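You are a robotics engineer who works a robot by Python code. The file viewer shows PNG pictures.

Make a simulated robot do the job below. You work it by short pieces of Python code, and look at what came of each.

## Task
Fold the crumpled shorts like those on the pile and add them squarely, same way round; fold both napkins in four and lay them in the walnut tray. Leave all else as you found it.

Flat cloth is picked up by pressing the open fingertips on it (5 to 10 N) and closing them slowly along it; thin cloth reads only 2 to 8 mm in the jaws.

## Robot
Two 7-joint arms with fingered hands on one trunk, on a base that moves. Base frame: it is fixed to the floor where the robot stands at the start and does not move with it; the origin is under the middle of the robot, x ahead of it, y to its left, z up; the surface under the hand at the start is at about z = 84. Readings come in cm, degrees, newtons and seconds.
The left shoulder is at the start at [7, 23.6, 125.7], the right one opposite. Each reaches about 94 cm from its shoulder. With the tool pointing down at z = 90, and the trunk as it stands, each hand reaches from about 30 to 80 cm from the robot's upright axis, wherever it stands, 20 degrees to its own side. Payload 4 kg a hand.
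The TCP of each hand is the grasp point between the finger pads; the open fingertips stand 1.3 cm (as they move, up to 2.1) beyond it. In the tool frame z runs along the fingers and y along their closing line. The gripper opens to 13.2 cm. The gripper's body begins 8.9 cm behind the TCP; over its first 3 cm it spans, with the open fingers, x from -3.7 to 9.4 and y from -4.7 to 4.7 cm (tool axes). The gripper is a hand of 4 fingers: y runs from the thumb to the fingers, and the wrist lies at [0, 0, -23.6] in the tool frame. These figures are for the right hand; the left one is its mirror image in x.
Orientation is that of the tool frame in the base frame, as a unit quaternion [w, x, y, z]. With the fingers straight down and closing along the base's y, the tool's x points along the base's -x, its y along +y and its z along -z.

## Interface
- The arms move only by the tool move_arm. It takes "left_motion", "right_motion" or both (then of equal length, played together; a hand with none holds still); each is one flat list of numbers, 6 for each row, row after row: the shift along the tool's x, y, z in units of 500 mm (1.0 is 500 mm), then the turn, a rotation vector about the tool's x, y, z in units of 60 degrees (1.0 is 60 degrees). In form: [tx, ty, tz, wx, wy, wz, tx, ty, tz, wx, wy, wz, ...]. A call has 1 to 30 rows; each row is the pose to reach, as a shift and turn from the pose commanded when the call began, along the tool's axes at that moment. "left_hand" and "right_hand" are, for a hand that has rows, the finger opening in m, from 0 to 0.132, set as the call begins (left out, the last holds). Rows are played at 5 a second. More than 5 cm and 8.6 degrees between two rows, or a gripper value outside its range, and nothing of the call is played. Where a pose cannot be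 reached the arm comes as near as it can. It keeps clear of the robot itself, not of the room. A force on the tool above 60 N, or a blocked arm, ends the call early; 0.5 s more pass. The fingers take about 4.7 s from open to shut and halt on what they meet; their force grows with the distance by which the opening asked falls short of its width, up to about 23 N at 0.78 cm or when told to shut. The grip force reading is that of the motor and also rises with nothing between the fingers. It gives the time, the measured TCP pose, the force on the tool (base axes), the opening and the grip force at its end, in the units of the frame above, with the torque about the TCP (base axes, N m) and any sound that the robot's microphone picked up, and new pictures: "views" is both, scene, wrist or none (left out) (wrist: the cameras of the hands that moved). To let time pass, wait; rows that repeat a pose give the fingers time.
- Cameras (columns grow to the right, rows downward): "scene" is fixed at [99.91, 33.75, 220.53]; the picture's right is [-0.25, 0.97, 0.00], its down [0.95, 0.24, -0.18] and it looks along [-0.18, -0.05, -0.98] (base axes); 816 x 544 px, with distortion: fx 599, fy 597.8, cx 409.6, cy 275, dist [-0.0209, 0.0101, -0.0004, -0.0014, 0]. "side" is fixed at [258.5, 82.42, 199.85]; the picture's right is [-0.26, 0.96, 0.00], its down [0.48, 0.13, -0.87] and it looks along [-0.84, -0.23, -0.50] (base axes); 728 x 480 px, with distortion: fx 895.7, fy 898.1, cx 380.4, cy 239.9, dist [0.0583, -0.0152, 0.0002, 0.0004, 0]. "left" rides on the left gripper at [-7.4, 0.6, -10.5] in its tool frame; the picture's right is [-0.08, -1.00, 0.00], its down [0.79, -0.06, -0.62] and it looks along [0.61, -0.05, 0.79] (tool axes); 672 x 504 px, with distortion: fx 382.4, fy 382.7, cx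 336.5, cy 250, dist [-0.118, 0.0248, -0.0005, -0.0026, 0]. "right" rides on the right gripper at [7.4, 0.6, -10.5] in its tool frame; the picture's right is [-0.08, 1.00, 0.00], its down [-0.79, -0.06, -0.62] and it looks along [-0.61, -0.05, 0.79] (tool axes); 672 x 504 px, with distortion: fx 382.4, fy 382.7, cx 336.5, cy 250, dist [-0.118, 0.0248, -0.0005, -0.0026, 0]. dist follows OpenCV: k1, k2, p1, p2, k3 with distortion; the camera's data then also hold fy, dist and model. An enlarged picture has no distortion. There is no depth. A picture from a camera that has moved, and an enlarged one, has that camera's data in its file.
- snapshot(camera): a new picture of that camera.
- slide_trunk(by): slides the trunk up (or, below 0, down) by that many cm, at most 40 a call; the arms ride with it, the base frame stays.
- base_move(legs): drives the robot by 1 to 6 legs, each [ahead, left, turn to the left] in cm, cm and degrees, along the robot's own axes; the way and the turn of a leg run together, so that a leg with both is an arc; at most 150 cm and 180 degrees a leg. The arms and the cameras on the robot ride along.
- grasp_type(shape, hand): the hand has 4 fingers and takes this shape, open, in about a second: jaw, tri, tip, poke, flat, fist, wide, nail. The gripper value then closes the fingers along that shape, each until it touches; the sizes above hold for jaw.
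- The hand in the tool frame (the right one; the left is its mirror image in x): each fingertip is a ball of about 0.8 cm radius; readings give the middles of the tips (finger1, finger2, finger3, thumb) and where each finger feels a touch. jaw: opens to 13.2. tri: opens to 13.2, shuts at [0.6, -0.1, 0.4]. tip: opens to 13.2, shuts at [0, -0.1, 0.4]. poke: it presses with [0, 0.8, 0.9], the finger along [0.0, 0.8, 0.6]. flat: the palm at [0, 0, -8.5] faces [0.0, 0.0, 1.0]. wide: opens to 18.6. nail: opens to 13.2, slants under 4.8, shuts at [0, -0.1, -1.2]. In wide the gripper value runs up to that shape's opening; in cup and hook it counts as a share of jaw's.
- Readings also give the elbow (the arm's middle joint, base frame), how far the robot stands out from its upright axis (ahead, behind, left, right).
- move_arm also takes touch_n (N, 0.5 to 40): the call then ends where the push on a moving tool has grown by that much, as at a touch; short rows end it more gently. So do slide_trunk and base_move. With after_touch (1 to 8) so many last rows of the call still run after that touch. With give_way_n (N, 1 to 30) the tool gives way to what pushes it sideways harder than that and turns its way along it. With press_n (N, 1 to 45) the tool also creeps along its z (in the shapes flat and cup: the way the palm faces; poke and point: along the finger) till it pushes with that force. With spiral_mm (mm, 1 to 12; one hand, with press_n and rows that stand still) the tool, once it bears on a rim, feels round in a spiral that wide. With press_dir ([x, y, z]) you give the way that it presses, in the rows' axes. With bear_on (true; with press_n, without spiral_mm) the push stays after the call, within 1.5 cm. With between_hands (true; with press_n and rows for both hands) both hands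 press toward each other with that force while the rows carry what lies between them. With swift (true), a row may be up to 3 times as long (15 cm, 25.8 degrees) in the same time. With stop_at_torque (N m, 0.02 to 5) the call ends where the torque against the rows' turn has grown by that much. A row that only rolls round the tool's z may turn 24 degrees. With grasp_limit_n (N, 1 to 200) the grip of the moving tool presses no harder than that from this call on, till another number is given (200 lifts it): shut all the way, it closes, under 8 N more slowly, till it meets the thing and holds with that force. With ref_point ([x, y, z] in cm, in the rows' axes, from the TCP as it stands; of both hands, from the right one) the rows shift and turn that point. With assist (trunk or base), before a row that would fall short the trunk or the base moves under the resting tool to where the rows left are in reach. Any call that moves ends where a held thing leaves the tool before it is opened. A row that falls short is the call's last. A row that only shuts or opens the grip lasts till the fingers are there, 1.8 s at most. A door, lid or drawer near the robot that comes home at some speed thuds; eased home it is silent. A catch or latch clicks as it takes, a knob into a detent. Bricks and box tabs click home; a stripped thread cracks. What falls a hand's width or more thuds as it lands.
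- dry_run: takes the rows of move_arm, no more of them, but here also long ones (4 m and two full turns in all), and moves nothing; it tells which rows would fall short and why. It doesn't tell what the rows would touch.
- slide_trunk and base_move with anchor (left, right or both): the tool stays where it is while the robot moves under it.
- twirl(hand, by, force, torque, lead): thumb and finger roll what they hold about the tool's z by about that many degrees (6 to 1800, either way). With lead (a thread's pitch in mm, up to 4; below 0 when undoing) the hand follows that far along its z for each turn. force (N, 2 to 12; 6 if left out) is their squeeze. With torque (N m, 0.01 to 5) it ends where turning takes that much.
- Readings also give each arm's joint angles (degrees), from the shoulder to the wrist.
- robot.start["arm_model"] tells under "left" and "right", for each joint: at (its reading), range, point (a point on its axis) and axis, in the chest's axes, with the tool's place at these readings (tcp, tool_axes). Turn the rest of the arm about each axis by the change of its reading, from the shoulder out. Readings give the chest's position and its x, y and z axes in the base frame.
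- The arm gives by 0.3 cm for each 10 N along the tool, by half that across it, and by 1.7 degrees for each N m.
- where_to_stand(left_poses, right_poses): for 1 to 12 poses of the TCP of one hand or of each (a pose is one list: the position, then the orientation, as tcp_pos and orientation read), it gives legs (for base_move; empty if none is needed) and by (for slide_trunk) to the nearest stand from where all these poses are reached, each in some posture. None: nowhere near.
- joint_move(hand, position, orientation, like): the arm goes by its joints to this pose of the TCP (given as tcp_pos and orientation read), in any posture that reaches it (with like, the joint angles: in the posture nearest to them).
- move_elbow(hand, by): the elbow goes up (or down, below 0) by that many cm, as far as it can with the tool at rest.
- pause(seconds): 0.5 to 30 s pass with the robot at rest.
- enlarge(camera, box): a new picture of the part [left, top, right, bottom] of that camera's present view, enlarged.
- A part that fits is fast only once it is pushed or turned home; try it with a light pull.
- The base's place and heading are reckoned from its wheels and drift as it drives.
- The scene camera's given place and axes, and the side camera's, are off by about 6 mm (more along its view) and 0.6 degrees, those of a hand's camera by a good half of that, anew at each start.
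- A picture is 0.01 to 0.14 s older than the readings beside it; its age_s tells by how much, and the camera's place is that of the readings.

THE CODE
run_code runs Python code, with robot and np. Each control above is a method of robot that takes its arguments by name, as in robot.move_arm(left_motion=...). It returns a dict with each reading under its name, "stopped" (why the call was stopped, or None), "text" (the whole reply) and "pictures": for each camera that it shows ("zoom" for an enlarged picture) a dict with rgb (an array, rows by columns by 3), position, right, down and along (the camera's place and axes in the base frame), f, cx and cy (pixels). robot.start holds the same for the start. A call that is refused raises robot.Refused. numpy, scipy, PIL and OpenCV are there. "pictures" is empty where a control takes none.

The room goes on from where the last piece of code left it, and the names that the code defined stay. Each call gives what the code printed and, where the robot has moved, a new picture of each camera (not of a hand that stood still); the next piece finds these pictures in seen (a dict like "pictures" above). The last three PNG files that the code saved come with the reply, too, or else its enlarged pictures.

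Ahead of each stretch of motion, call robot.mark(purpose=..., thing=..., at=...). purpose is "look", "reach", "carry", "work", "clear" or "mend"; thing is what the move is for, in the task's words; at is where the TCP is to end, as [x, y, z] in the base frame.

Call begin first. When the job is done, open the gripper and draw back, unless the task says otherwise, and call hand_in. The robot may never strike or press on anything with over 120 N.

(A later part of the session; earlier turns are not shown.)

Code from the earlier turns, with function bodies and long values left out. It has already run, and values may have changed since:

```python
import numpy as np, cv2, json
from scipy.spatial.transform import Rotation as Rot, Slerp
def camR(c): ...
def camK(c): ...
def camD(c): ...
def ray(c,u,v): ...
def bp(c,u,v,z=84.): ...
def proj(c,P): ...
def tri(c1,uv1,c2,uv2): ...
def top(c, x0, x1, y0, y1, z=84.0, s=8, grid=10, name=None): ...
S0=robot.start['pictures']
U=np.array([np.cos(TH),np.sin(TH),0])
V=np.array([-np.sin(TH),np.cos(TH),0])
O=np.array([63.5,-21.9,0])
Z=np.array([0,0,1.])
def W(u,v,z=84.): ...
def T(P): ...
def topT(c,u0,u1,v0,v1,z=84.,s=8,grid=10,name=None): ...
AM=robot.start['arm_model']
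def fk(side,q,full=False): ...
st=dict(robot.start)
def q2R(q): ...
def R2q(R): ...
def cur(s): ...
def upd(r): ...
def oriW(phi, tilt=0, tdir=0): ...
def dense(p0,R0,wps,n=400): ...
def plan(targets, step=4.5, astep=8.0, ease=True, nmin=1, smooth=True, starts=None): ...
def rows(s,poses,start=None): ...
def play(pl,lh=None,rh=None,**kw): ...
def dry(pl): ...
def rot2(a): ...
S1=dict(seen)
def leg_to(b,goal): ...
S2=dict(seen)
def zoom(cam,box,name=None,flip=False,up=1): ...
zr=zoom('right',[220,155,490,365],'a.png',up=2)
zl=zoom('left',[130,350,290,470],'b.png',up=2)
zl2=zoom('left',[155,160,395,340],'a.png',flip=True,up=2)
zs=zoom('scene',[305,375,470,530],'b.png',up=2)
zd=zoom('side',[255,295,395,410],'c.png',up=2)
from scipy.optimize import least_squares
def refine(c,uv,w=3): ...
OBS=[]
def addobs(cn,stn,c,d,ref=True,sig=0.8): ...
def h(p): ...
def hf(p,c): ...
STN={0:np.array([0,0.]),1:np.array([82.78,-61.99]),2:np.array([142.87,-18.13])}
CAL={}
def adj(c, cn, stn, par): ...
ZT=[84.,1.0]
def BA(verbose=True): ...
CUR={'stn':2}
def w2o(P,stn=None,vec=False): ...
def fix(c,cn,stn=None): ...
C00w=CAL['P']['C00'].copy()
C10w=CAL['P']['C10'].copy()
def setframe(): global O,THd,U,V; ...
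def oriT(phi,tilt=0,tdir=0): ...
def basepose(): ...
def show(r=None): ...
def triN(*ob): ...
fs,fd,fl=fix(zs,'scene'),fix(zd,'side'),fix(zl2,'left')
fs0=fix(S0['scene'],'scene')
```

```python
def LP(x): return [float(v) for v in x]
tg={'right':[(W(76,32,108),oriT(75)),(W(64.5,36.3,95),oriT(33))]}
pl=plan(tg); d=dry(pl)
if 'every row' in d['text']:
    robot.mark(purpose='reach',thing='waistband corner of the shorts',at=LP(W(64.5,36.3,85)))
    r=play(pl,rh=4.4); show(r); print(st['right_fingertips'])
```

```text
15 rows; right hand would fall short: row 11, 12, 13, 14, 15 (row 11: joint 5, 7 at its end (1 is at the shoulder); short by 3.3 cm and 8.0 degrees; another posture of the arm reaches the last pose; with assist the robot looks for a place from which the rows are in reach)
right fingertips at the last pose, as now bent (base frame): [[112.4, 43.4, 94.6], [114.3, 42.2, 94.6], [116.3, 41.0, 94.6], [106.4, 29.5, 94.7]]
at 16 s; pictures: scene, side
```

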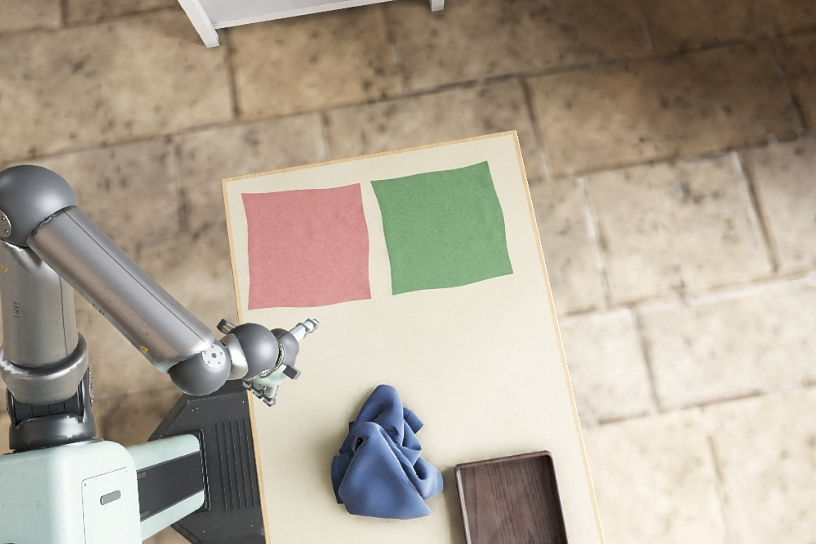

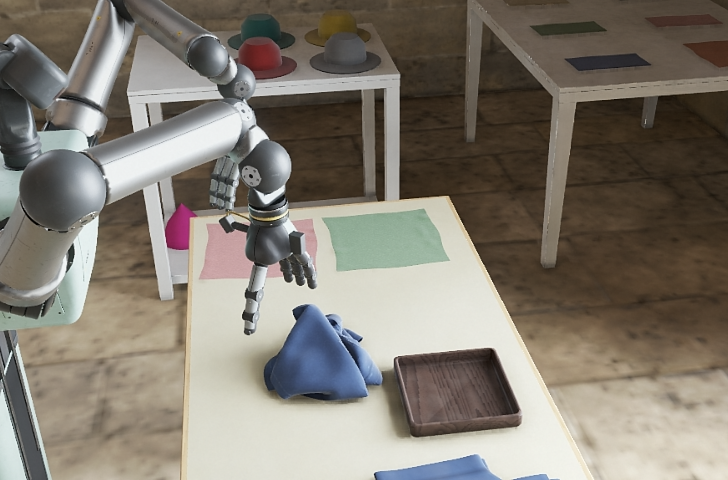

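```python
def ik(side,P,R,q0,chestz=None,base=None,w=0.02,qref=None):
    # P,R in odometry frame; base=(u,v,headingT) optional
    if base is None:
        cp=np.array(st['chest position'],float); CA=np.array(st['chest axes'],float).T
    else:
        a=np.radians(base[2]+THd); CA=Rot.from_rotvec([0,0,a]).as_matrix(); cp=W(base[0],base[1],st['chest position'][2])+CA@np.array([.4,0,0])
    if chestz is not None: cp=cp.copy(); cp[2]=chestz
    Pl=CA.T@(P-cp); Rl=CA.T@R; rg=np.array(AM[side]['range']); q0=np.clip(q0,rg[:,0]+1.1,rg[:,1]-1.1); qr=q0 if qref is None else qref
    def f(q):
        p,A=fk(side,q); return np.r_[p-Pl,Rot.from_matrix(A@Rl.T).as_rotvec()*30,(q-qr)*w*0.1]
    so=least_squares(f,q0,bounds=(rg[:,0]+1,rg[:,1]-1)); e=f(so.x)
    pts=fk(side,so.x,True)[2]@CA.T+cp
    return so.x,np.linalg.norm(e[:3]),np.degrees(np.linalg.norm(e[3:6])/30),T(pts[3])
def ikpath(side,poses,q0=None,every=3,**k):
    q=np.array(st[side+'_joint angles'] if q0 is None else q0,float)
    for i,(P,R) in enumerate(poses):
        q,e,a,el=ik(side,P,R,q,**k)
        if i%every==every-1 or i==len(poses)-1: print('  ',T(P),q.round(0),'err %.1f %.1f'%(e,a),'elb',el.round(0))
    return q
for ph in (33,-147):
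    tg={'left':[(W(57,31,106),oriT((-46+2*ph)/3)),(W(64.5,36.3,95),oriT(ph)),(W(64.5,36.3,85),oriT(ph))]}
    pl=plan(tg); d=dry(pl); ikpath('left',pl['left'],every=6)
```

```text
14 rows; left hand would fall short: row 6, 7, 8, 9, 10, 11, 12, 13, 14 (row 6: joint 2, 5 at its end (1 is at the shoulder); short by 2.8 cm and 7.0 degrees; another posture of the arm reaches the last pose; with assist the robot looks for a place from which the rows are in reach)
left fingertips at the last pose, as now bent (base frame): [[116.3, 40.9, 84.5], [114.3, 42.1, 84.5], [112.4, 43.4, 84.5], [106.4, 29.4, 84.6]]
   [ 54.79  28.05 108.59] [-61. 146.  72. 100. -83.  23.  60.] err 0.9 2.3 elb [ 31.   8. 140.]
   [64.5  36.3  91.36] [-65. 146.  53. 104. -48.  12. 104.] err 9.8 15.0 elb [ 31.   9. 137.]
   [64.5 36.3 85. ] [-65. 146.  45. 106. -40.   9. 104.] err 12.4 16.1 elb [ 30.   9. 137.]
16 rows; left hand would fall short: row 7, 8, 9, 10, 11, 12, 13, 14, 15, 16 (row 7: joint 2, 5 at its end (1 is at the shoulder); short by 2.4 cm and 7.0 degrees; another posture of the arm reaches the last pose; with assist the robot looks for a place from which the rows are in reach)
left fingertips at the last pose, as now bent (base frame): [[104.6, 30.8, 84.5], [106.5, 29.6, 84.5], [108.5, 28.4, 84.5], [114.4, 42.3, 84.6]]
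   [ 53.38  26.04 110.16] [-56. 146.  69. 102. -83.  27. -24.] err 0.2 0.5 elb [ 31.   7. 142.]
   [63.24 35.6  99.03] [-65. 146.  63. 101. -61.  15. -68.] err 7.1 12.6 elb [ 31.   9. 137.]
   [64.5 36.3 85. ] [-65. 146.  45. 106. -40.   9. -76.] err 12.4 16.1 elb [ 30.   9. 137.]
at 16 s; pictures: scene, side
```

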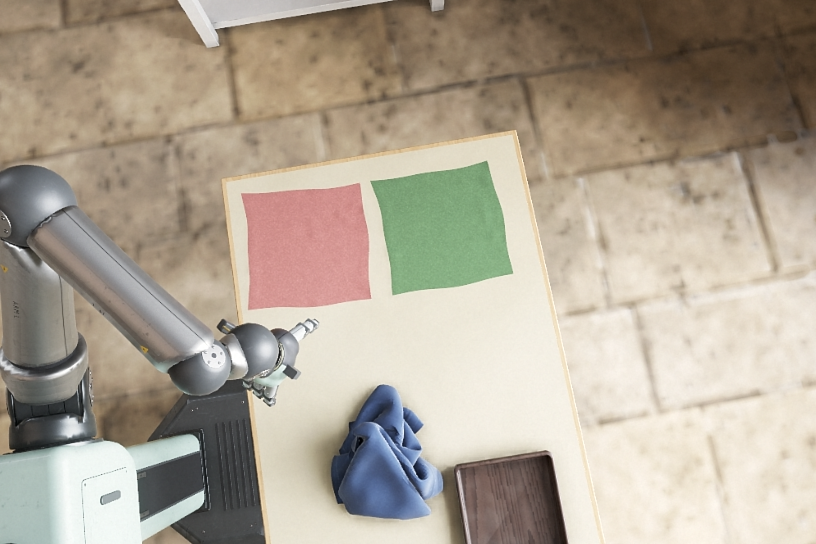

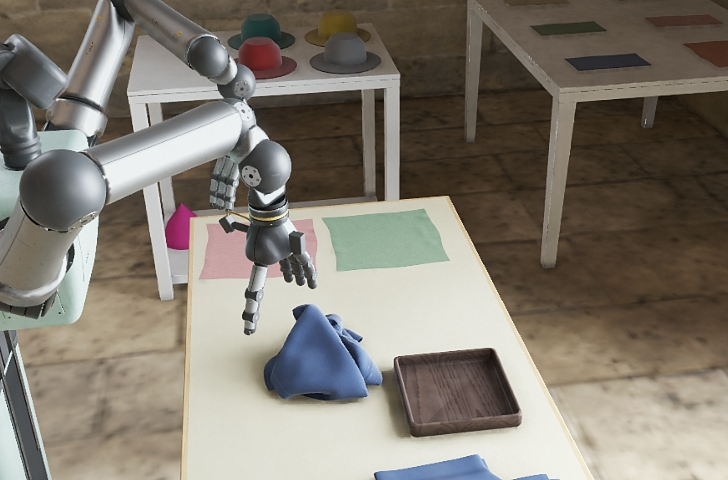

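```python
qn=np.array([50,10,0,50,0,-90,-40.])
for cz in (125.8,136):
  print('chest',cz)
  for nm,P,R in [('hover',W(64.5,36.3,103),oriT(33)),('grasp',W(64.5,36.3,85),oriT(33)),('lift',W(62,28,150),oriT(90,70,90)),('lift2',W(62,28,150),oriT(90,50,90)),('hang',W(51,36,135),oriT(90,45,90)),('end',W(51,0,86),oriT(90,30,90))]:
    q,e,a,el=ik('left',P,R,qn,chestz=cz,qref=np.array([40,15,-10,60,0,-70,0.]),w=0.01); print(nm,q.round(0),'%.1f %.1f'%(e,a),el.round(0))
```

```text
chest 125.8
hover [  51.  -13.  -10.   67.    0. -114.  -40.] 7.8 5.8 [ 56.   9. 107.]
grasp [  35.  -12.   -7.   73.  -16. -110.  -29.] 0.0 0.0 [ 55.   3. 100.]
lift [  76.   -1.  -20.  118.    0. -114.   20.] 4.4 9.5 [ 50.  15. 120.]
lift2 [  80.   -8.  -14.  101.    0. -114.   17.] 10.1 18.3 [ 53.  15. 123.]
hang [  59.   -0.   -4.  111.    0. -114.    4.] 5.6 11.4 [ 48.  12. 111.]
end [-31.  26. -51. 143.  83. -53. -33.] 6.4 3.4 [ 34. -34.  97.]
chest 136
hover [  40.  -11.  -12.   76.    0. -114.  -40.] 2.3 2.4 [ 55.   5. 112.]
grasp [ 34.  -8. -10.  59. -21. -94. -23.] 0.0 0.0 [ 53.   2. 109.]
lift [  61.    5.  -25.  131.    0. -114.   26.] 3.0 6.9 [ 46.  13. 122.]
lift2 [  60.   -3.  -19.  121.    0. -114.   19.] 7.9 17.4 [ 51.  12. 121.]
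hang [  46.    0.   -4.  120.    0. -114.    5.] 3.0 6.5 [ 48.   8. 114.]
end [-52.  16. -22. 139.  34. -52.  -8.] 0.0 0.0 [ 39. -44. 113.]
at 16 s; pictures: none, as the robot has not moved
```

```python
def chest(base=None,chestz=None):
    if base is None:
        cp=np.array(st['chest position'],float); CA=np.array(st['chest axes'],float).T
    else:
        a=np.radians(base[2]+THd); CA=Rot.from_rotvec([0,0,a]).as_matrix(); cp=W(base[0],base[1],st['chest position'][2])+CA@np.array([.4,0,0])
    if chestz is not None: cp=cp.copy(); cp[2]=chestz
    return cp,CA
def scan(side,P,R,base=None,chestz=None,q3s=range(-140,41,20),pr=True):
    cp,CA=chest(base,chestz); Pl=CA.T@(P-cp); Rl=CA.T@R; rg=np.array(AM[side]['range']); out=[]
    for q3 in q3s:
        best=None
        for q70 in(0,):
            q0=np.array([40-0.5*q3,15,70,0.6*q3,-70-0.6*q3,0.])
            def full(x): return np.r_[x[:2],q3,x[2:]]
            def f1(x):
                p,A=fk(side,full(np.r_[x,0])); return np.r_[p-Pl,(A[:,2]-Rl[:,2])*30]
            so=least_squares(f1,q0[:5],bounds=([-100,-60,1,-120,-170],[220,89,170,120,170])); q=full(np.r_[so.x,0]); e=np.linalg.norm(so.fun)
            p,A=fk(side,q); an=np.degrees(np.arctan2(np.cross(A[:,1],Rl[:,1])@A[:,2],A[:,1]@Rl[:,1])); q[6]=an*(1 if side=='right' else -1)
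            m=np.minimum(q-rg[:,0],rg[:,1]-q)
            if e<0.3: out.append((m.min(),q,T(fk(side,q,True)[2][3]@CA.T+cp)))
    if pr:
        for m,q,el in out:
            if m>0: print('    m%4.0f'%m,q.round(0),el.round(0))
        if not any(o[0]>0 for o in out): print('    none')
    return out
for cz in (125.8,):
  for nm,P,R in [('hover',W(64.5,36.3,103),oriT(33)),('grasp',W(64.5,36.3,85),oriT(33)),('lift',W(62,28,150),oriT(90,70,90)),('hang',W(51,36,135),oriT(90,45,90)),('end',W(51,8,86),oriT(90,10,90))]:
    print(cz,nm); scan('left',P,R,chestz=cz)
```

```text
125.8 hover
    m   7 [ 124.    2. -140.   75.  -50.   44.  108.] [ 49.  11. 143.]
    m  10 [ 114.    7. -120.   68.  -74.   32.   93.] [ 47.  13. 138.]
125.8 grasp
    m   7 [ 102.    1. -140.   68.  -46.   29.  107.] [ 50.  15. 131.]
    m  19 [  94.    6. -120.   62.  -65.   17.   92.] [ 47.  16. 127.]
    m   6 [  85.    8. -100.   56.  -78.    2.   82.] [ 46.  16. 122.]
    m   5 [  36.   -7.  -20.   72.   18. -110.  -53.] [ 53.   4. 100.]
    m   4 [  36.  -14.    0.   70.  -33. -111.  -16.] [ 56.   3. 101.]
125.8 lift
    none
125.8 hang
    m   4 [ 166.   28. -140.  106.  -51.   18.  163.] [ 33.  -9. 156.]
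    m  15 [ 154.   36. -120.  103.  -69.   11.  156.] [ 30.  -4. 152.]
    m   1 [ 141.   39. -100.  101.  -83.    3.  152.] [ 28.  -0. 148.]
125.8 end
    m   1 [ -14.   20.  -20.  143.   22. -114.    7.] [ 36. -24.  93.]
    m   1 [ -19.   -7.    0.  143.  -16. -114.   12.] [ 52. -28.  92.]
at 16 s; pictures: none, as the robot has not moved
```

```python
q3s=range(-140,-59,10)
def best(side,P,R,**k):
    o=scan(side,P,R,q3s=range(-145,41,10),pr=False,**k)
    if not o: return 'unreach'
    m,q,el=max(o,key=lambda x:x[0]); return 'm%4.0f %s %s'%(m,q.round(0),el.round(0))
for cz in (125.8,146):
  for nm,P,R in [('hover',W(64.5,36.3,97),oriT(33)),('grasp',W(64.5,36.3,85),oriT(33)),('l130',W(72,25,130),oriT(270,0,90)),('l130t',W(72,25,130),oriT(270,30,110)),('l150',W(72,25,150),oriT(270,0,110)),('l150t30',W(72,25,150),oriT(270,30,110)),('l150t60',W(72,25,150),oriT(270,60,130)),('hang',W(89,36,133),oriT(270,25,90)),('mid',W(89,15,108),oriT(270,25,90)),('end',W(89,-4,86),oriT(270,20,90)),('end2',W(89,6,86),oriT(270,20,90))]:
    print(cz,nm,best('right',P,R,chestz=cz))
tg={'right':[(W(92,23,117),oriT(205)),(W(82,28,113),oriT(270)),(W(71,34,106),oriT(335)),(W(64.5,36.3,96),oriT(33))]}
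pl=plan(tg,astep=8.4); d=dry(pl)
```

```text
125.8 hover m   4 [ 108.  -19. -135.   48.  -60.   46. -141.] [ 82.  12. 134.]
125.8 grasp m   2 [  45.  -21.  -15.   51.  -21. -101.  102.] [ 82.   5. 105.]
125.8 l130 m  12 [ 154.   -7. -135.   72.  -66.   75.  -22.] [ 88.  -3. 155.]
125.8 l130t m  17 [ 149.   20. -105.  105.  -67.   27.    1.] [104.  -2. 154.]
125.8 l150 m  -6 [ 149.   -9. -145.   30.   21.  121.   52.] [ 88.   0. 154.]
125.8 l150t30 m   3 [ 167.    0. -125.   64.  -72.   63.  -26.] [ 93. -10. 159.]
125.8 l150t60 m  20 [146.  36. -85. 102. -64.  17.  -2.] [113.  -4. 151.]
125.8 hang m  12 [ 155.   17. -135.   83.  -63.   41.  -30.] [103.  -3. 155.]
125.8 mid m  -3 [121.  44. -95. 147. -86.   2.  12.] [117.   3. 139.]
125.8 end m -13 [  -3.   63.  -65.  157.    0.  -92. -102.] [124. -20. 107.]
125.8 end2 m  -4 [  94.   30. -125.  148.  -78.  -44.   26.] [110.  11. 126.]
146 hover unreach
146 grasp unreach
146 l130 m  22 [ 135.    4. -125.   94.  -55.   42.   -1.] [ 95.   6. 169.]
146 l130t m  22 [ 133.   18. -115.  122.  -56.   -0.   13.] [103.   6. 168.]
146 l150 m  12 [ 154.   -7. -135.   73.  -65.   75.  -21.] [ 89.  -3. 176.]
146 l150t30 m  17 [ 149.   20. -105.  105.  -67.   27.    1.] [104.  -2. 174.]
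146 l150t60 m  14 [117.  44. -75. 130. -65. -10.   4.] [117.   4. 159.]
146 hang m  22 [ 134.   29. -125.  103.  -62.   11.  -20.] [110.   4. 167.]
146 mid m   6 [  93.   40. -115.  138.  -75.  -41.    5.] [115.   8. 146.]
146 end m  22 [  -1.   51.  -85.  122.   41.  -64. -133.] [120. -20. 122.]
146 end2 m  27 [  51.   46. -115.  117.  -25.  -62.  -51.] [118.  -1. 128.]
31 rows; right hand would fall short: row 22, 23, 24, 25, 26, 27, 28, 29, 30 (row 22: joint 5, 7 at its end (1 is at the shoulder); short by 0.5 cm and 97.0 degrees; the last pose is in reach with the trunk moved by -5.0 cm; with assist the robot looks for a place from which the rows are in reach)
right fingertips at the last pose, as now bent (base frame): [[112.4, 43.4, 95.6], [114.3, 42.2, 95.6], [116.3, 41.0, 95.6], [106.4, 29.5, 95.7]]
at 16 s; pictures: scene, side
```

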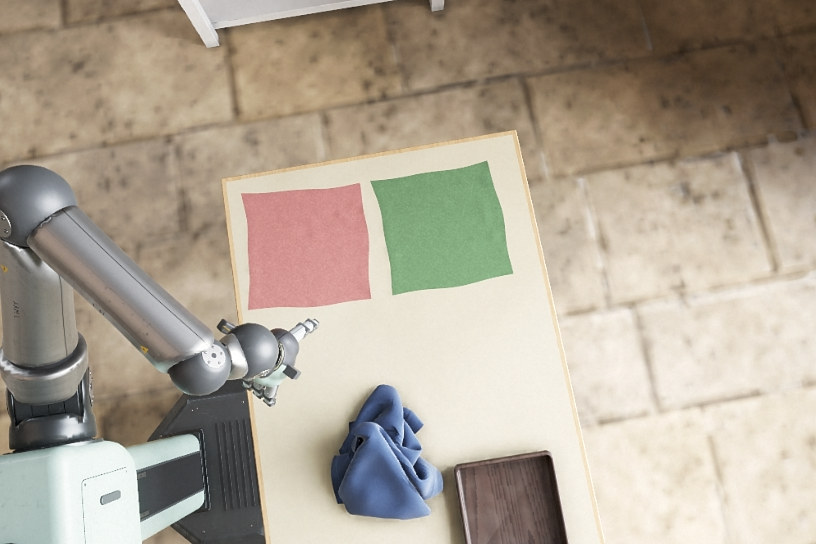

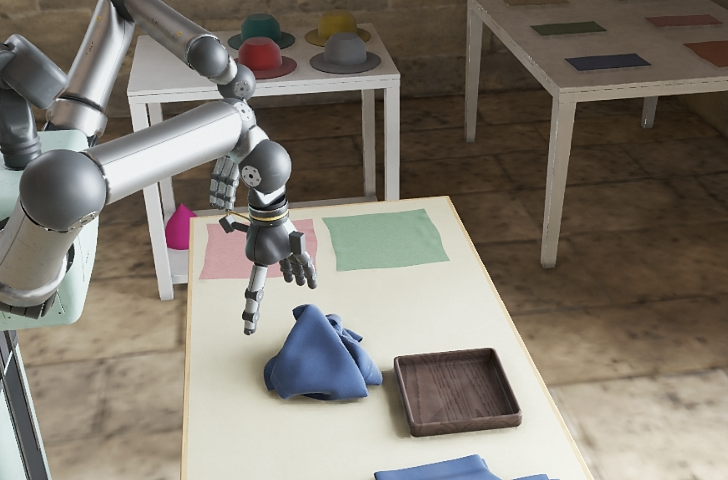

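```python
P=W(64.3,36.3,102); R=oriT(33)
o=scan('left',P,R,q3s=[-128],pr=True); ql=o[0][1]
q0=np.array(st['left_joint angles']); cp,CA=chest()
for a in np.linspace(0,1,6):
    p,A,pts,_=fk('left',q0+(ql-q0)*a,True); print(T(CA@p+cp),T(CA@pts[3]+cp))
robot.mark(purpose='reach',thing='waistband corner of the shorts',at=LP(W(64.5,36.3,85)))
try:
    r=upd(robot.joint_move(hand='left',position=LP(P),orientation=R2q(R),like=LP(ql))); show(r); print(r['text'][-300:])
except robot.Refused as e: print('refused',e)
```

```text
m  19 [ 117.    6. -128.   71.  -65.   36.   99.] [ 47.  13. 140.]
[ 47.74  15.47 114.31] [ 26.9   -5.53 150.5 ]
[ 33.78  18.92 115.2 ] [ 15.77 -16.59 140.05]
[ 36.54  22.57 106.4 ] [ 13.04 -14.15 124.31]
[ 54.37  26.64 100.64] [ 19.34  -0.36 117.45]
[67.97 27.13 97.78] [ 32.02  12.15 124.98]
[ 64.3   36.31 102.  ] [ 47.1   12.89 139.81]
t 22.5 stopped: None base [ 70.9  -26.36  89.64] chest z 125.78
  left T [ 64.26  36.27 101.95] phiT 32.9 tilt 0.3 F [-0.1, -0.1, 0.0] w 13.19 g 0.0 q [115.5, 7.0, -124.3, 71.5, -68.1, 33.7, 97.2] elb [ 46.13  13.07 139.2 ]
  right T [ 99.62  18.97 120.05] phiT 144.1 tilt 0.1 F [-0.1, 0.0, 0.0] w 13.19 g 0.1 q [155.5, 40.7, -133.3, 110.5, -81.5, 43.9, 89.5] elb [115.51  -6.57 150.2 ]
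.9, 89.5]
right_elbow: [174.9, 18.7, 150.2]
trunk travel left (down, up): [-73.7, 20.3]
robot x, y, heading: [142.87, -18.13, 114.7]
stands out: [70.0, 29.0, 33.0, 53.0]
chest position: [142.63, -17.8, 125.78]
chest axes: [[-0.4101, 0.912, -0.0037], [-0.912, -0.4101, 0.0009], [-0.0007, 0.0037, 1.0]]
at 23 s; pictures: scene, left, side
```

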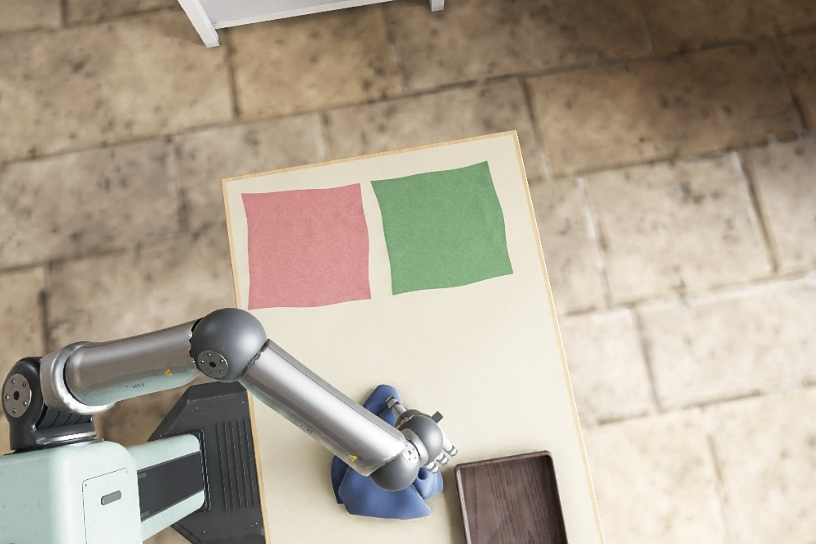

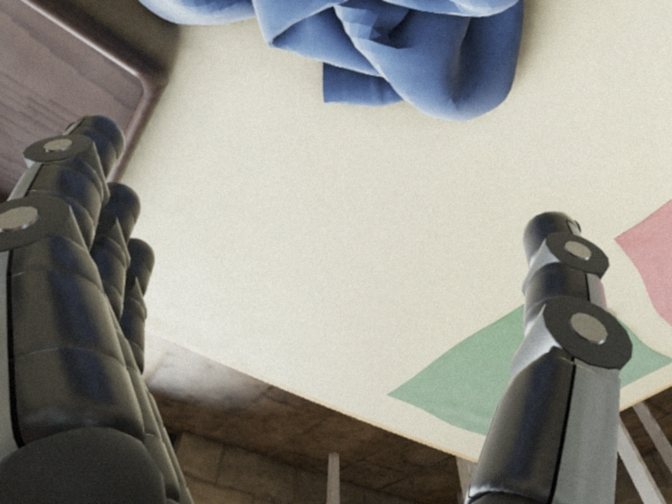

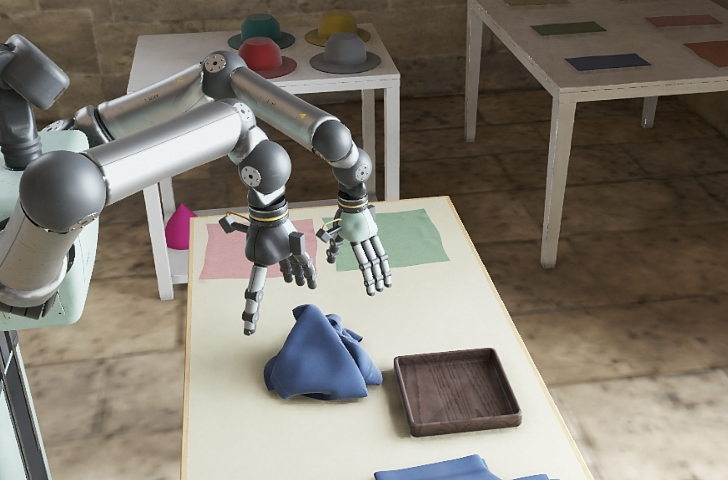

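```python
z=zoom('left',[250,0,470,165],'a.png',up=2); f=fix(z,'left')
topT(f,54,76,26,46,z=85.2,s=40,grid=1,name='b.png')
c=fix(seen['left'],'left')
print(T(bp(c,324,102,z=85.4)),T(bp(c,387,394,z=83.9)),T(bp(c,615,237,z=83.9)))
```

```text
[64.6  37.62 85.4 ] [34.32 64.26 83.9 ] [34.66 30.47 83.9 ]
at 23 s; pictures: a.png, b.png
```

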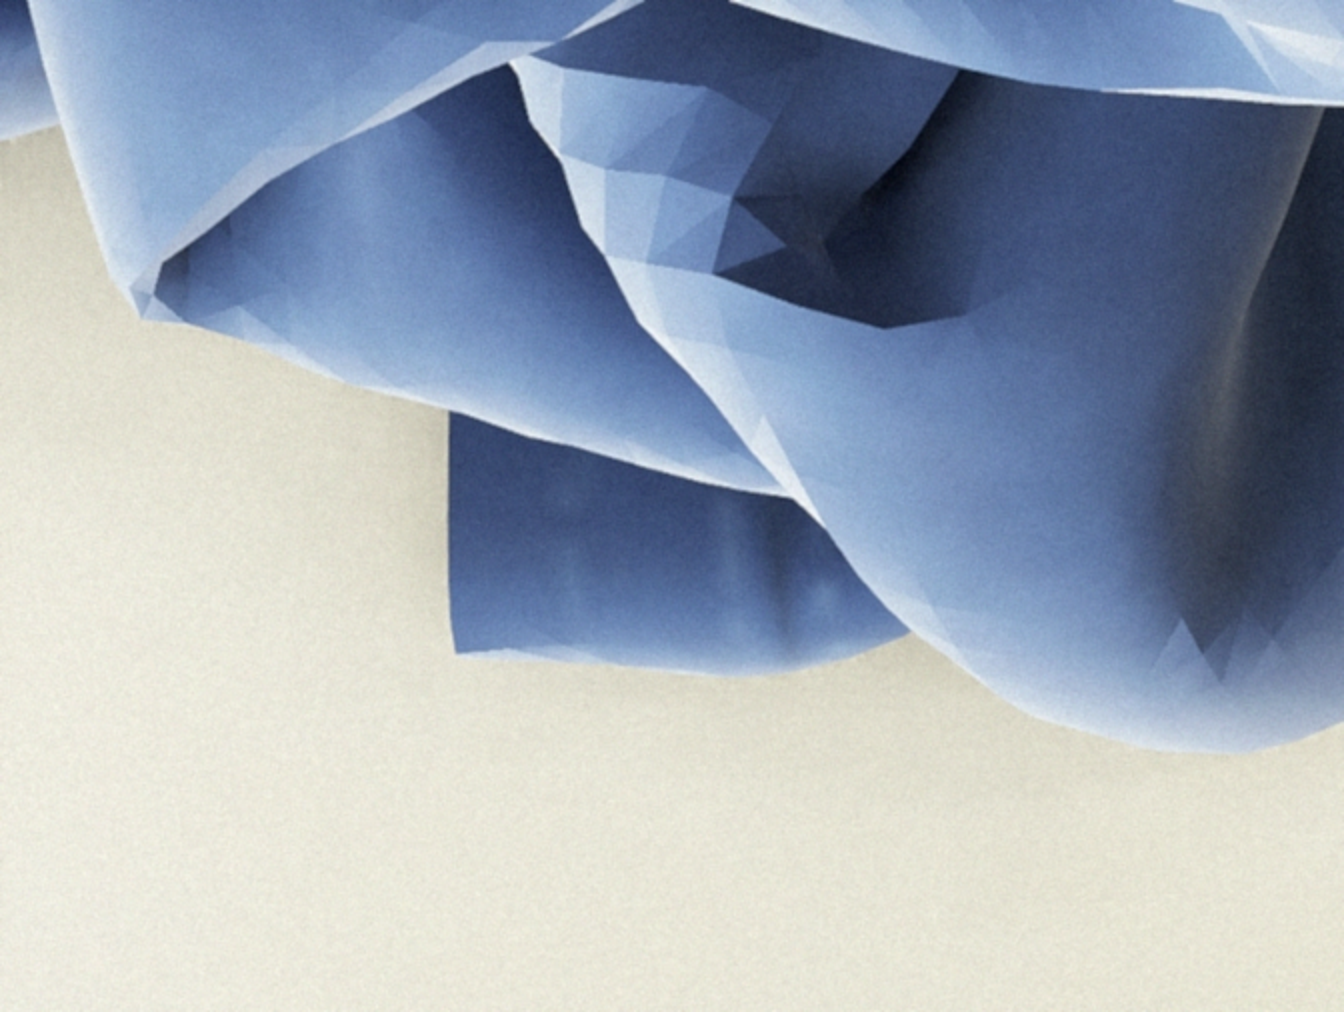

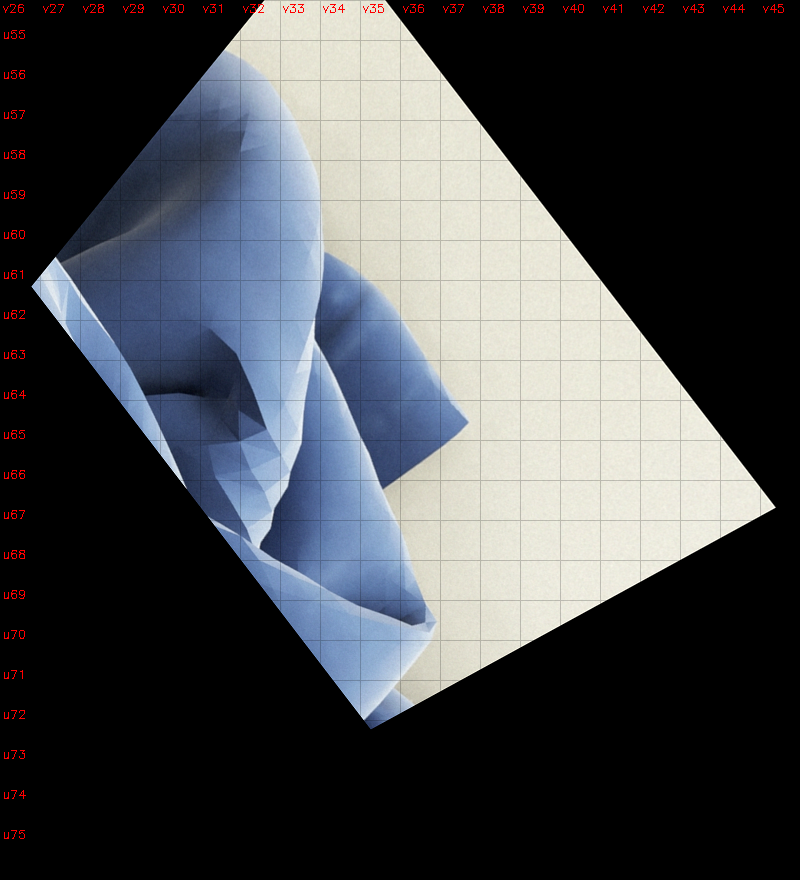

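```python
def hold(sides,n): return {s:[cur(s)]*n for s in sides}
def zrows(sides,n): return {s+'_motion':[0.0]*(6*n) for s in sides}
def tips(s):
    P,R=cur(s); return T(P+np.array(st[s+'_fingertips'])@R.T)
pl=plan({'left':[(W(65.0,37.2,93),oriT(35)),(W(64.65,36.5,87.6),oriT(36))]},nmin=17)
r=play(pl,lh=3.8,touch_n=None) if False else play(pl,lh=3.8)
show(r); print(st['left_fingertips']); print(tips('left'))
r=upd(robot.move_arm(**zrows(['left'],8),press_n=6)); print(r['text']); print(tips('left'))
```

```text
t 26.4 stopped: None base [ 70.9  -26.36  89.64] chest z 125.78
  left T [64.65 36.56 87.61] phiT 36.0 tilt 0.3 F [0.1, 0.1, 0.4] w 4.03 g 5.0 q [100.6, 4.9, -127.0, 66.7, -59.8, 23.1, 101.5] elb [ 47.34  15.52 130.4 ]
  right T [ 99.61  18.96 120.05] phiT 144.1 tilt 0.1 F [0.0, 0.0, 0.0] w 13.19 g 0.1 q [155.5, 40.7, -133.3, 110.5, -81.5, 43.9, 89.5] elb [115.48  -6.67 150.2 ]
[[-2.33, 2.74, 0.5], [0.01, 2.72, 0.56], [2.21, 2.63, 0.51], [0.03, -2.96, 0.35]]
[[68.24 36.28 87.1 ]
 [66.85 38.17 87.05]
 [65.48 39.89 87.11]
 [62.24 34.85 87.26]]
t: 27.1
left_tcp_pos: [110.51, 36.23, 87.61]
left_orientation: [-0.002, 0.25, 0.968, 0.001]
left_force: [0.0, -0.1, 0.1]
left_mean force: [0.09, 0.01, 0.42]
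left_torque: [0.02, -0.01, 0.0]
left_width: 3.83
left_gripper_force: 0.0
left_shape: jaw
left_fingertips: [[-2.33, 2.74, 0.5], [0.01, 2.72, 0.56], [2.21, 2.63, 0.51], [-0.05, -2.76, 0.27]]
left_joint angles: [100.6, 4.9, -127.0, 66.7, -59.8, 23.1, 101.4]
left_elbow: [103.69, 9.79, 130.3]
right_tcp_pos: [149.69, 35.1, 120.05]
right_orientation: [0.001, -0.637, 0.771, 0.0]
right_force: [-0.1, 0.0, 0.1]
right_mean force: [-0.02, 0.01, 0.1]
right_torque: [0.0, -0.01, -0.01]
right_width: 13.19
right_gripper_force: 0.0
right_shape: jaw
right_fingertips: [[2.3, 7.43, 0.5], [0.0, 7.46, 0.54], [-2.32, 7.44, 0.53], [0.03, -7.49, 0.45]]
right_joint angles: [155.5, 40.7, -133.3, 110.5, -81.5, 43.9, 89.5]
right_elbow: [174.91, 18.7, 150.19]
left joints allow a turn about the tool's z of: [280.0, -80.0]
trunk travel left (down, up): [-73.7, 20.3]
robot x, y, heading: [142.87, -18.13, 114.7]
stands out: [70.0, 29.0, 32.0, 53.0]
chest position: [142.64, -17.79, 125.78]
chest axes: [[-0.4101, 0.912, -0.0038], [-0.912, -0.4101, 0.001], [-0.0006, 0.0038, 1.0]]
stopped in row 2 (left hand): the held thing left the tool; the commanded pose is now the measured one
[[68.2  36.31 87.1 ]
 [66.81 38.2  87.05]
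 [65.44 39.92 87.11]
 [62.41 34.93 87.34]]
at 27 s; pictures: scene, left, side
```

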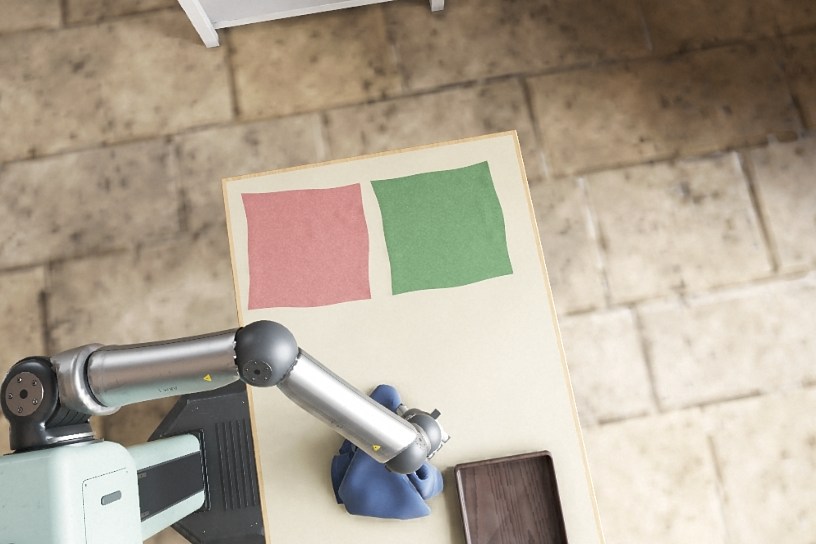

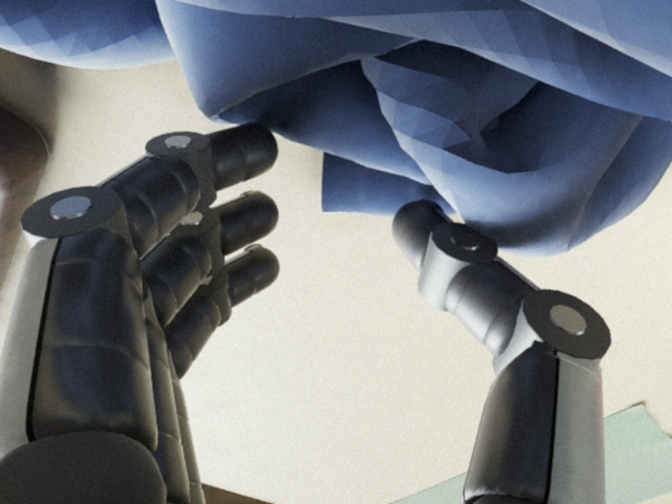

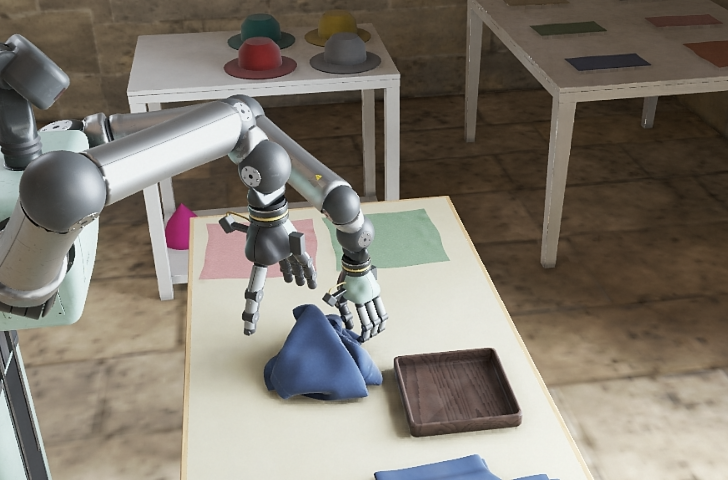

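```python
def tail(r): 
    return [l for l in r['text'].split('\n') if not any(l.startswith(k) for k in ('t:','left_tcp','left_ori','left_force','left_tor','left_wid','left_grip','left_shape','left_fingertips','left_joint','left_elbow','right_tcp','right_ori','right_force','right_tor','right_wid','right_grip','right_shape','right_fingertips','right_joint','right_elbow','trunk','robot x','stands','chest'))]
r=upd(robot.move_arm(**zrows(['left'],10),press_n=7)); show(r); print(tail(r)); print(tips('left'))
```

```text
t 29.5 stopped: None base [ 70.9  -26.36  89.64] chest z 125.8
  left T [64.66 36.58 85.41] phiT 35.9 tilt 0.2 F [-0.4, 0.3, 5.7] w 3.94 g 0.0 q [97.9, 4.1, -127.6, 64.5, -58.8, 22.0, 100.8] elb [ 47.76  15.71 128.71]
  right T [ 99.62  18.93 120.06] phiT 144.1 tilt 0.1 F [-0.1, 0.0, 0.2] w 13.19 g 0.0 q [155.5, 40.7, -133.3, 110.5, -81.5, 43.9, 89.5] elb [115.52  -6.57 150.19]
['left_mean force: [-0.26, 0.28, 1.18]', 'right_mean force: [-0.02, -0.01, 0.13]', "left joints allow a turn about the tool's z of: [280.0, -90.0]"]
[[68.25 36.29 84.9 ]
 [66.86 38.18 84.85]
 [65.5  39.91 84.91]
 [62.45 34.92 85.14]]
at 30 s; pictures: scene, left, side
```

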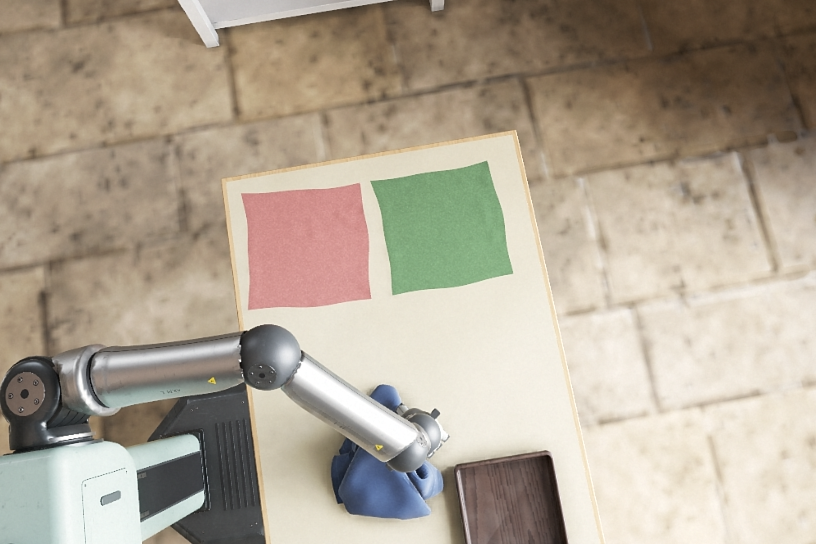

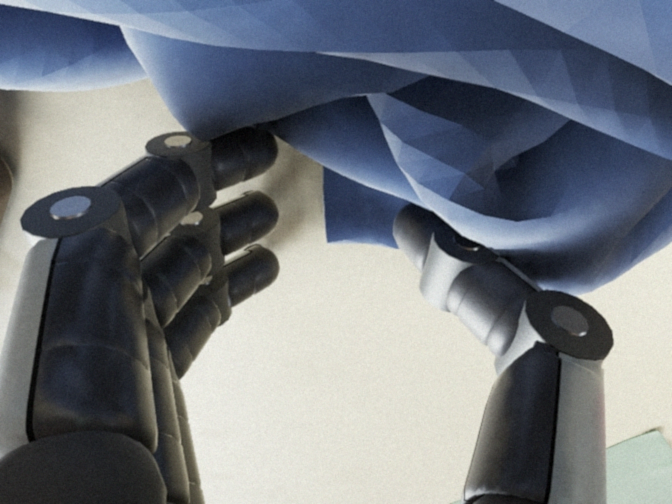

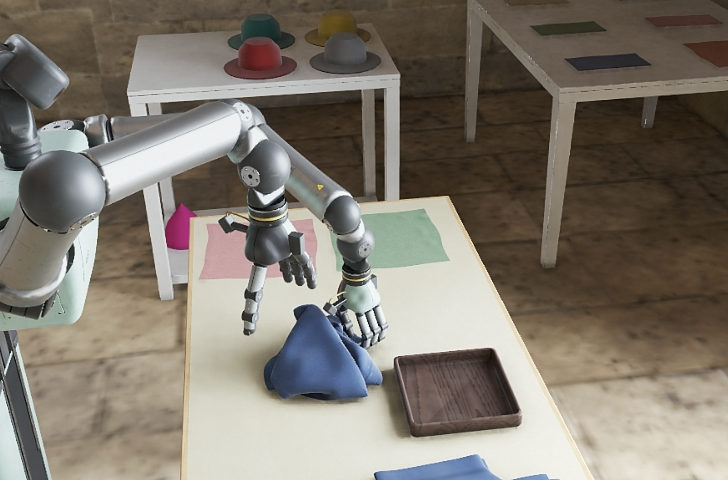

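```python
r=upd(robot.move_arm(**zrows(['left'],11),press_n=6,left_hand=0.0)); show(r); print(tail(r)); print(st['left_fingertips'])
z=zoom('left',[180,90,480,315],'a.png')
```

```text
t 34.7 stopped: None base [ 70.9  -26.36  89.64] chest z 125.8
  left T [64.66 36.61 85.31] phiT 35.9 tilt 0.3 F [-0.6, -1.1, 6.1] w 0.19 g 23.1 q [97.7, 4.1, -127.5, 64.4, -58.8, 21.9, 100.7] elb [ 47.78  15.72 128.6 ]
  right T [ 99.61  18.93 120.07] phiT 144.1 tilt 0.1 F [0.1, 0.0, 0.1] w 13.19 g 0.0 q [155.5, 40.7, -133.4, 110.4, -81.5, 43.9, 89.5] elb [115.42  -6.53 150.19]
['left_mean force: [-0.21, -1.36, 6.1]', 'right_mean force: [0.03, -0.08, 0.03]', "left joints allow a turn about the tool's z of: [280.0, -90.0]"]
[[-2.25, -0.84, -0.01], [0.01, 0.36, 0.54], [2.3, -0.91, -0.05], [0.02, -1.25, 0.09]]
at 35 s; pictures: scene, left, side, a.png
```

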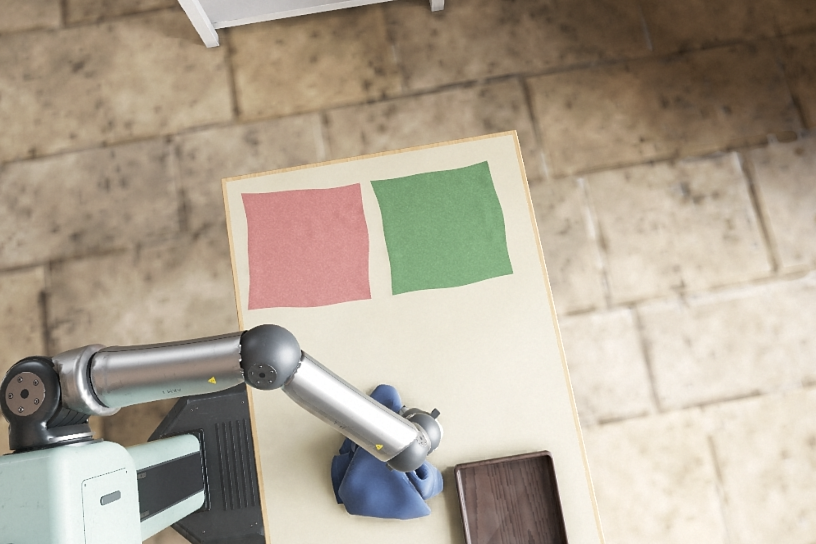

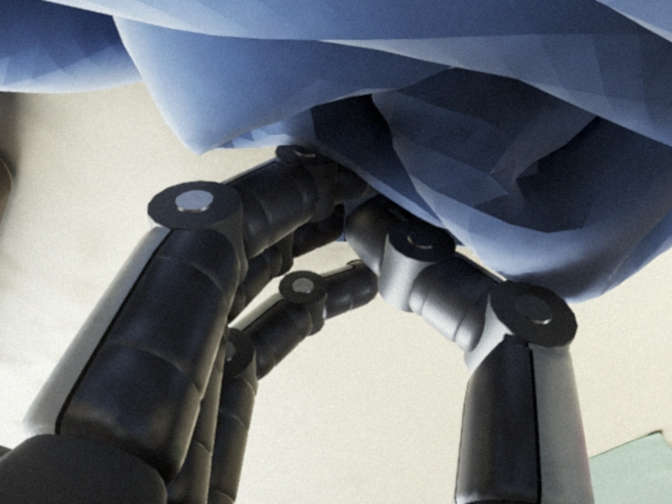

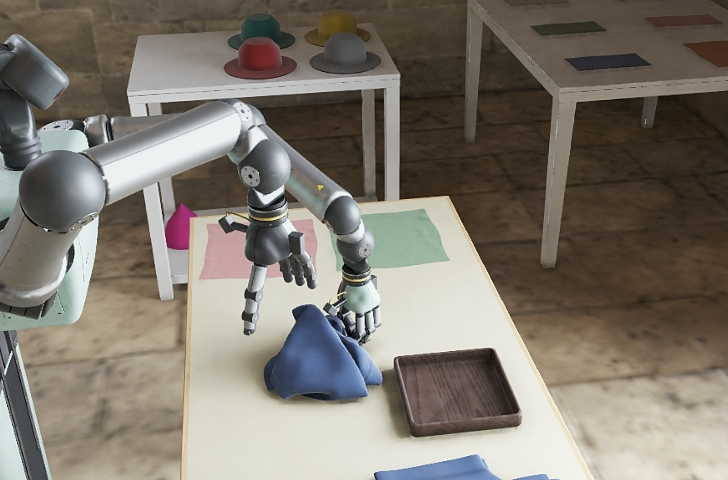

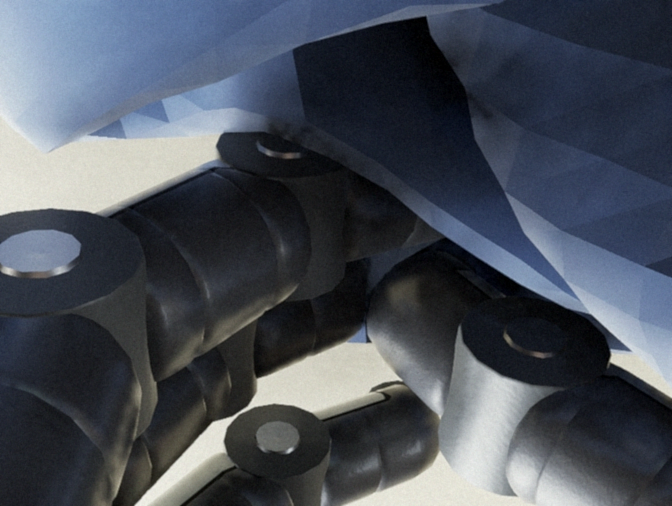

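```python
robot.mark(purpose='work',thing='shorts: lift by the waistband corner',at=LP(W(64.6,38,92)))
pl=plan({'left':[(W(64.3,38,90),oriT(36))]},step=1.5)
r=play(pl); show(r); print(tail(r)); print(st['left_fingertips'])
z=zoom('left',[180,90,480,315],'a.png'); z=zoom('side',[300,280,420,380],'b.png')
```

```text
t 36.1 stopped: None base [ 70.9  -26.36  89.64] chest z 125.79
  left T [64.34 37.93 89.81] phiT 35.9 tilt 0.1 F [0.1, -0.1, -0.4] w 0.0 g 22.7 q [101.7, 4.3, -126.3, 63.2, -62.3, 25.6, 98.4] elb [ 47.75  15.41 131.  ]
  right T [ 99.63  18.95 120.06] phiT 144.1 tilt 0.1 F [0.0, -0.1, 0.1] w 13.19 g 0.1 q [155.5, 40.7, -133.3, 110.5, -81.5, 44.0, 89.5] elb [115.48  -6.65 150.2 ]
["left joints allow a turn about the tool's z of: [280.0, -90.0]"]
[[-2.27, -1.16, -0.14], [0.03, 0.65, 0.63], [2.29, -1.09, -0.03], [-0.02, -1.02, 0.09]]
at 36 s; pictures: scene, left, side, a.png, b.png
```

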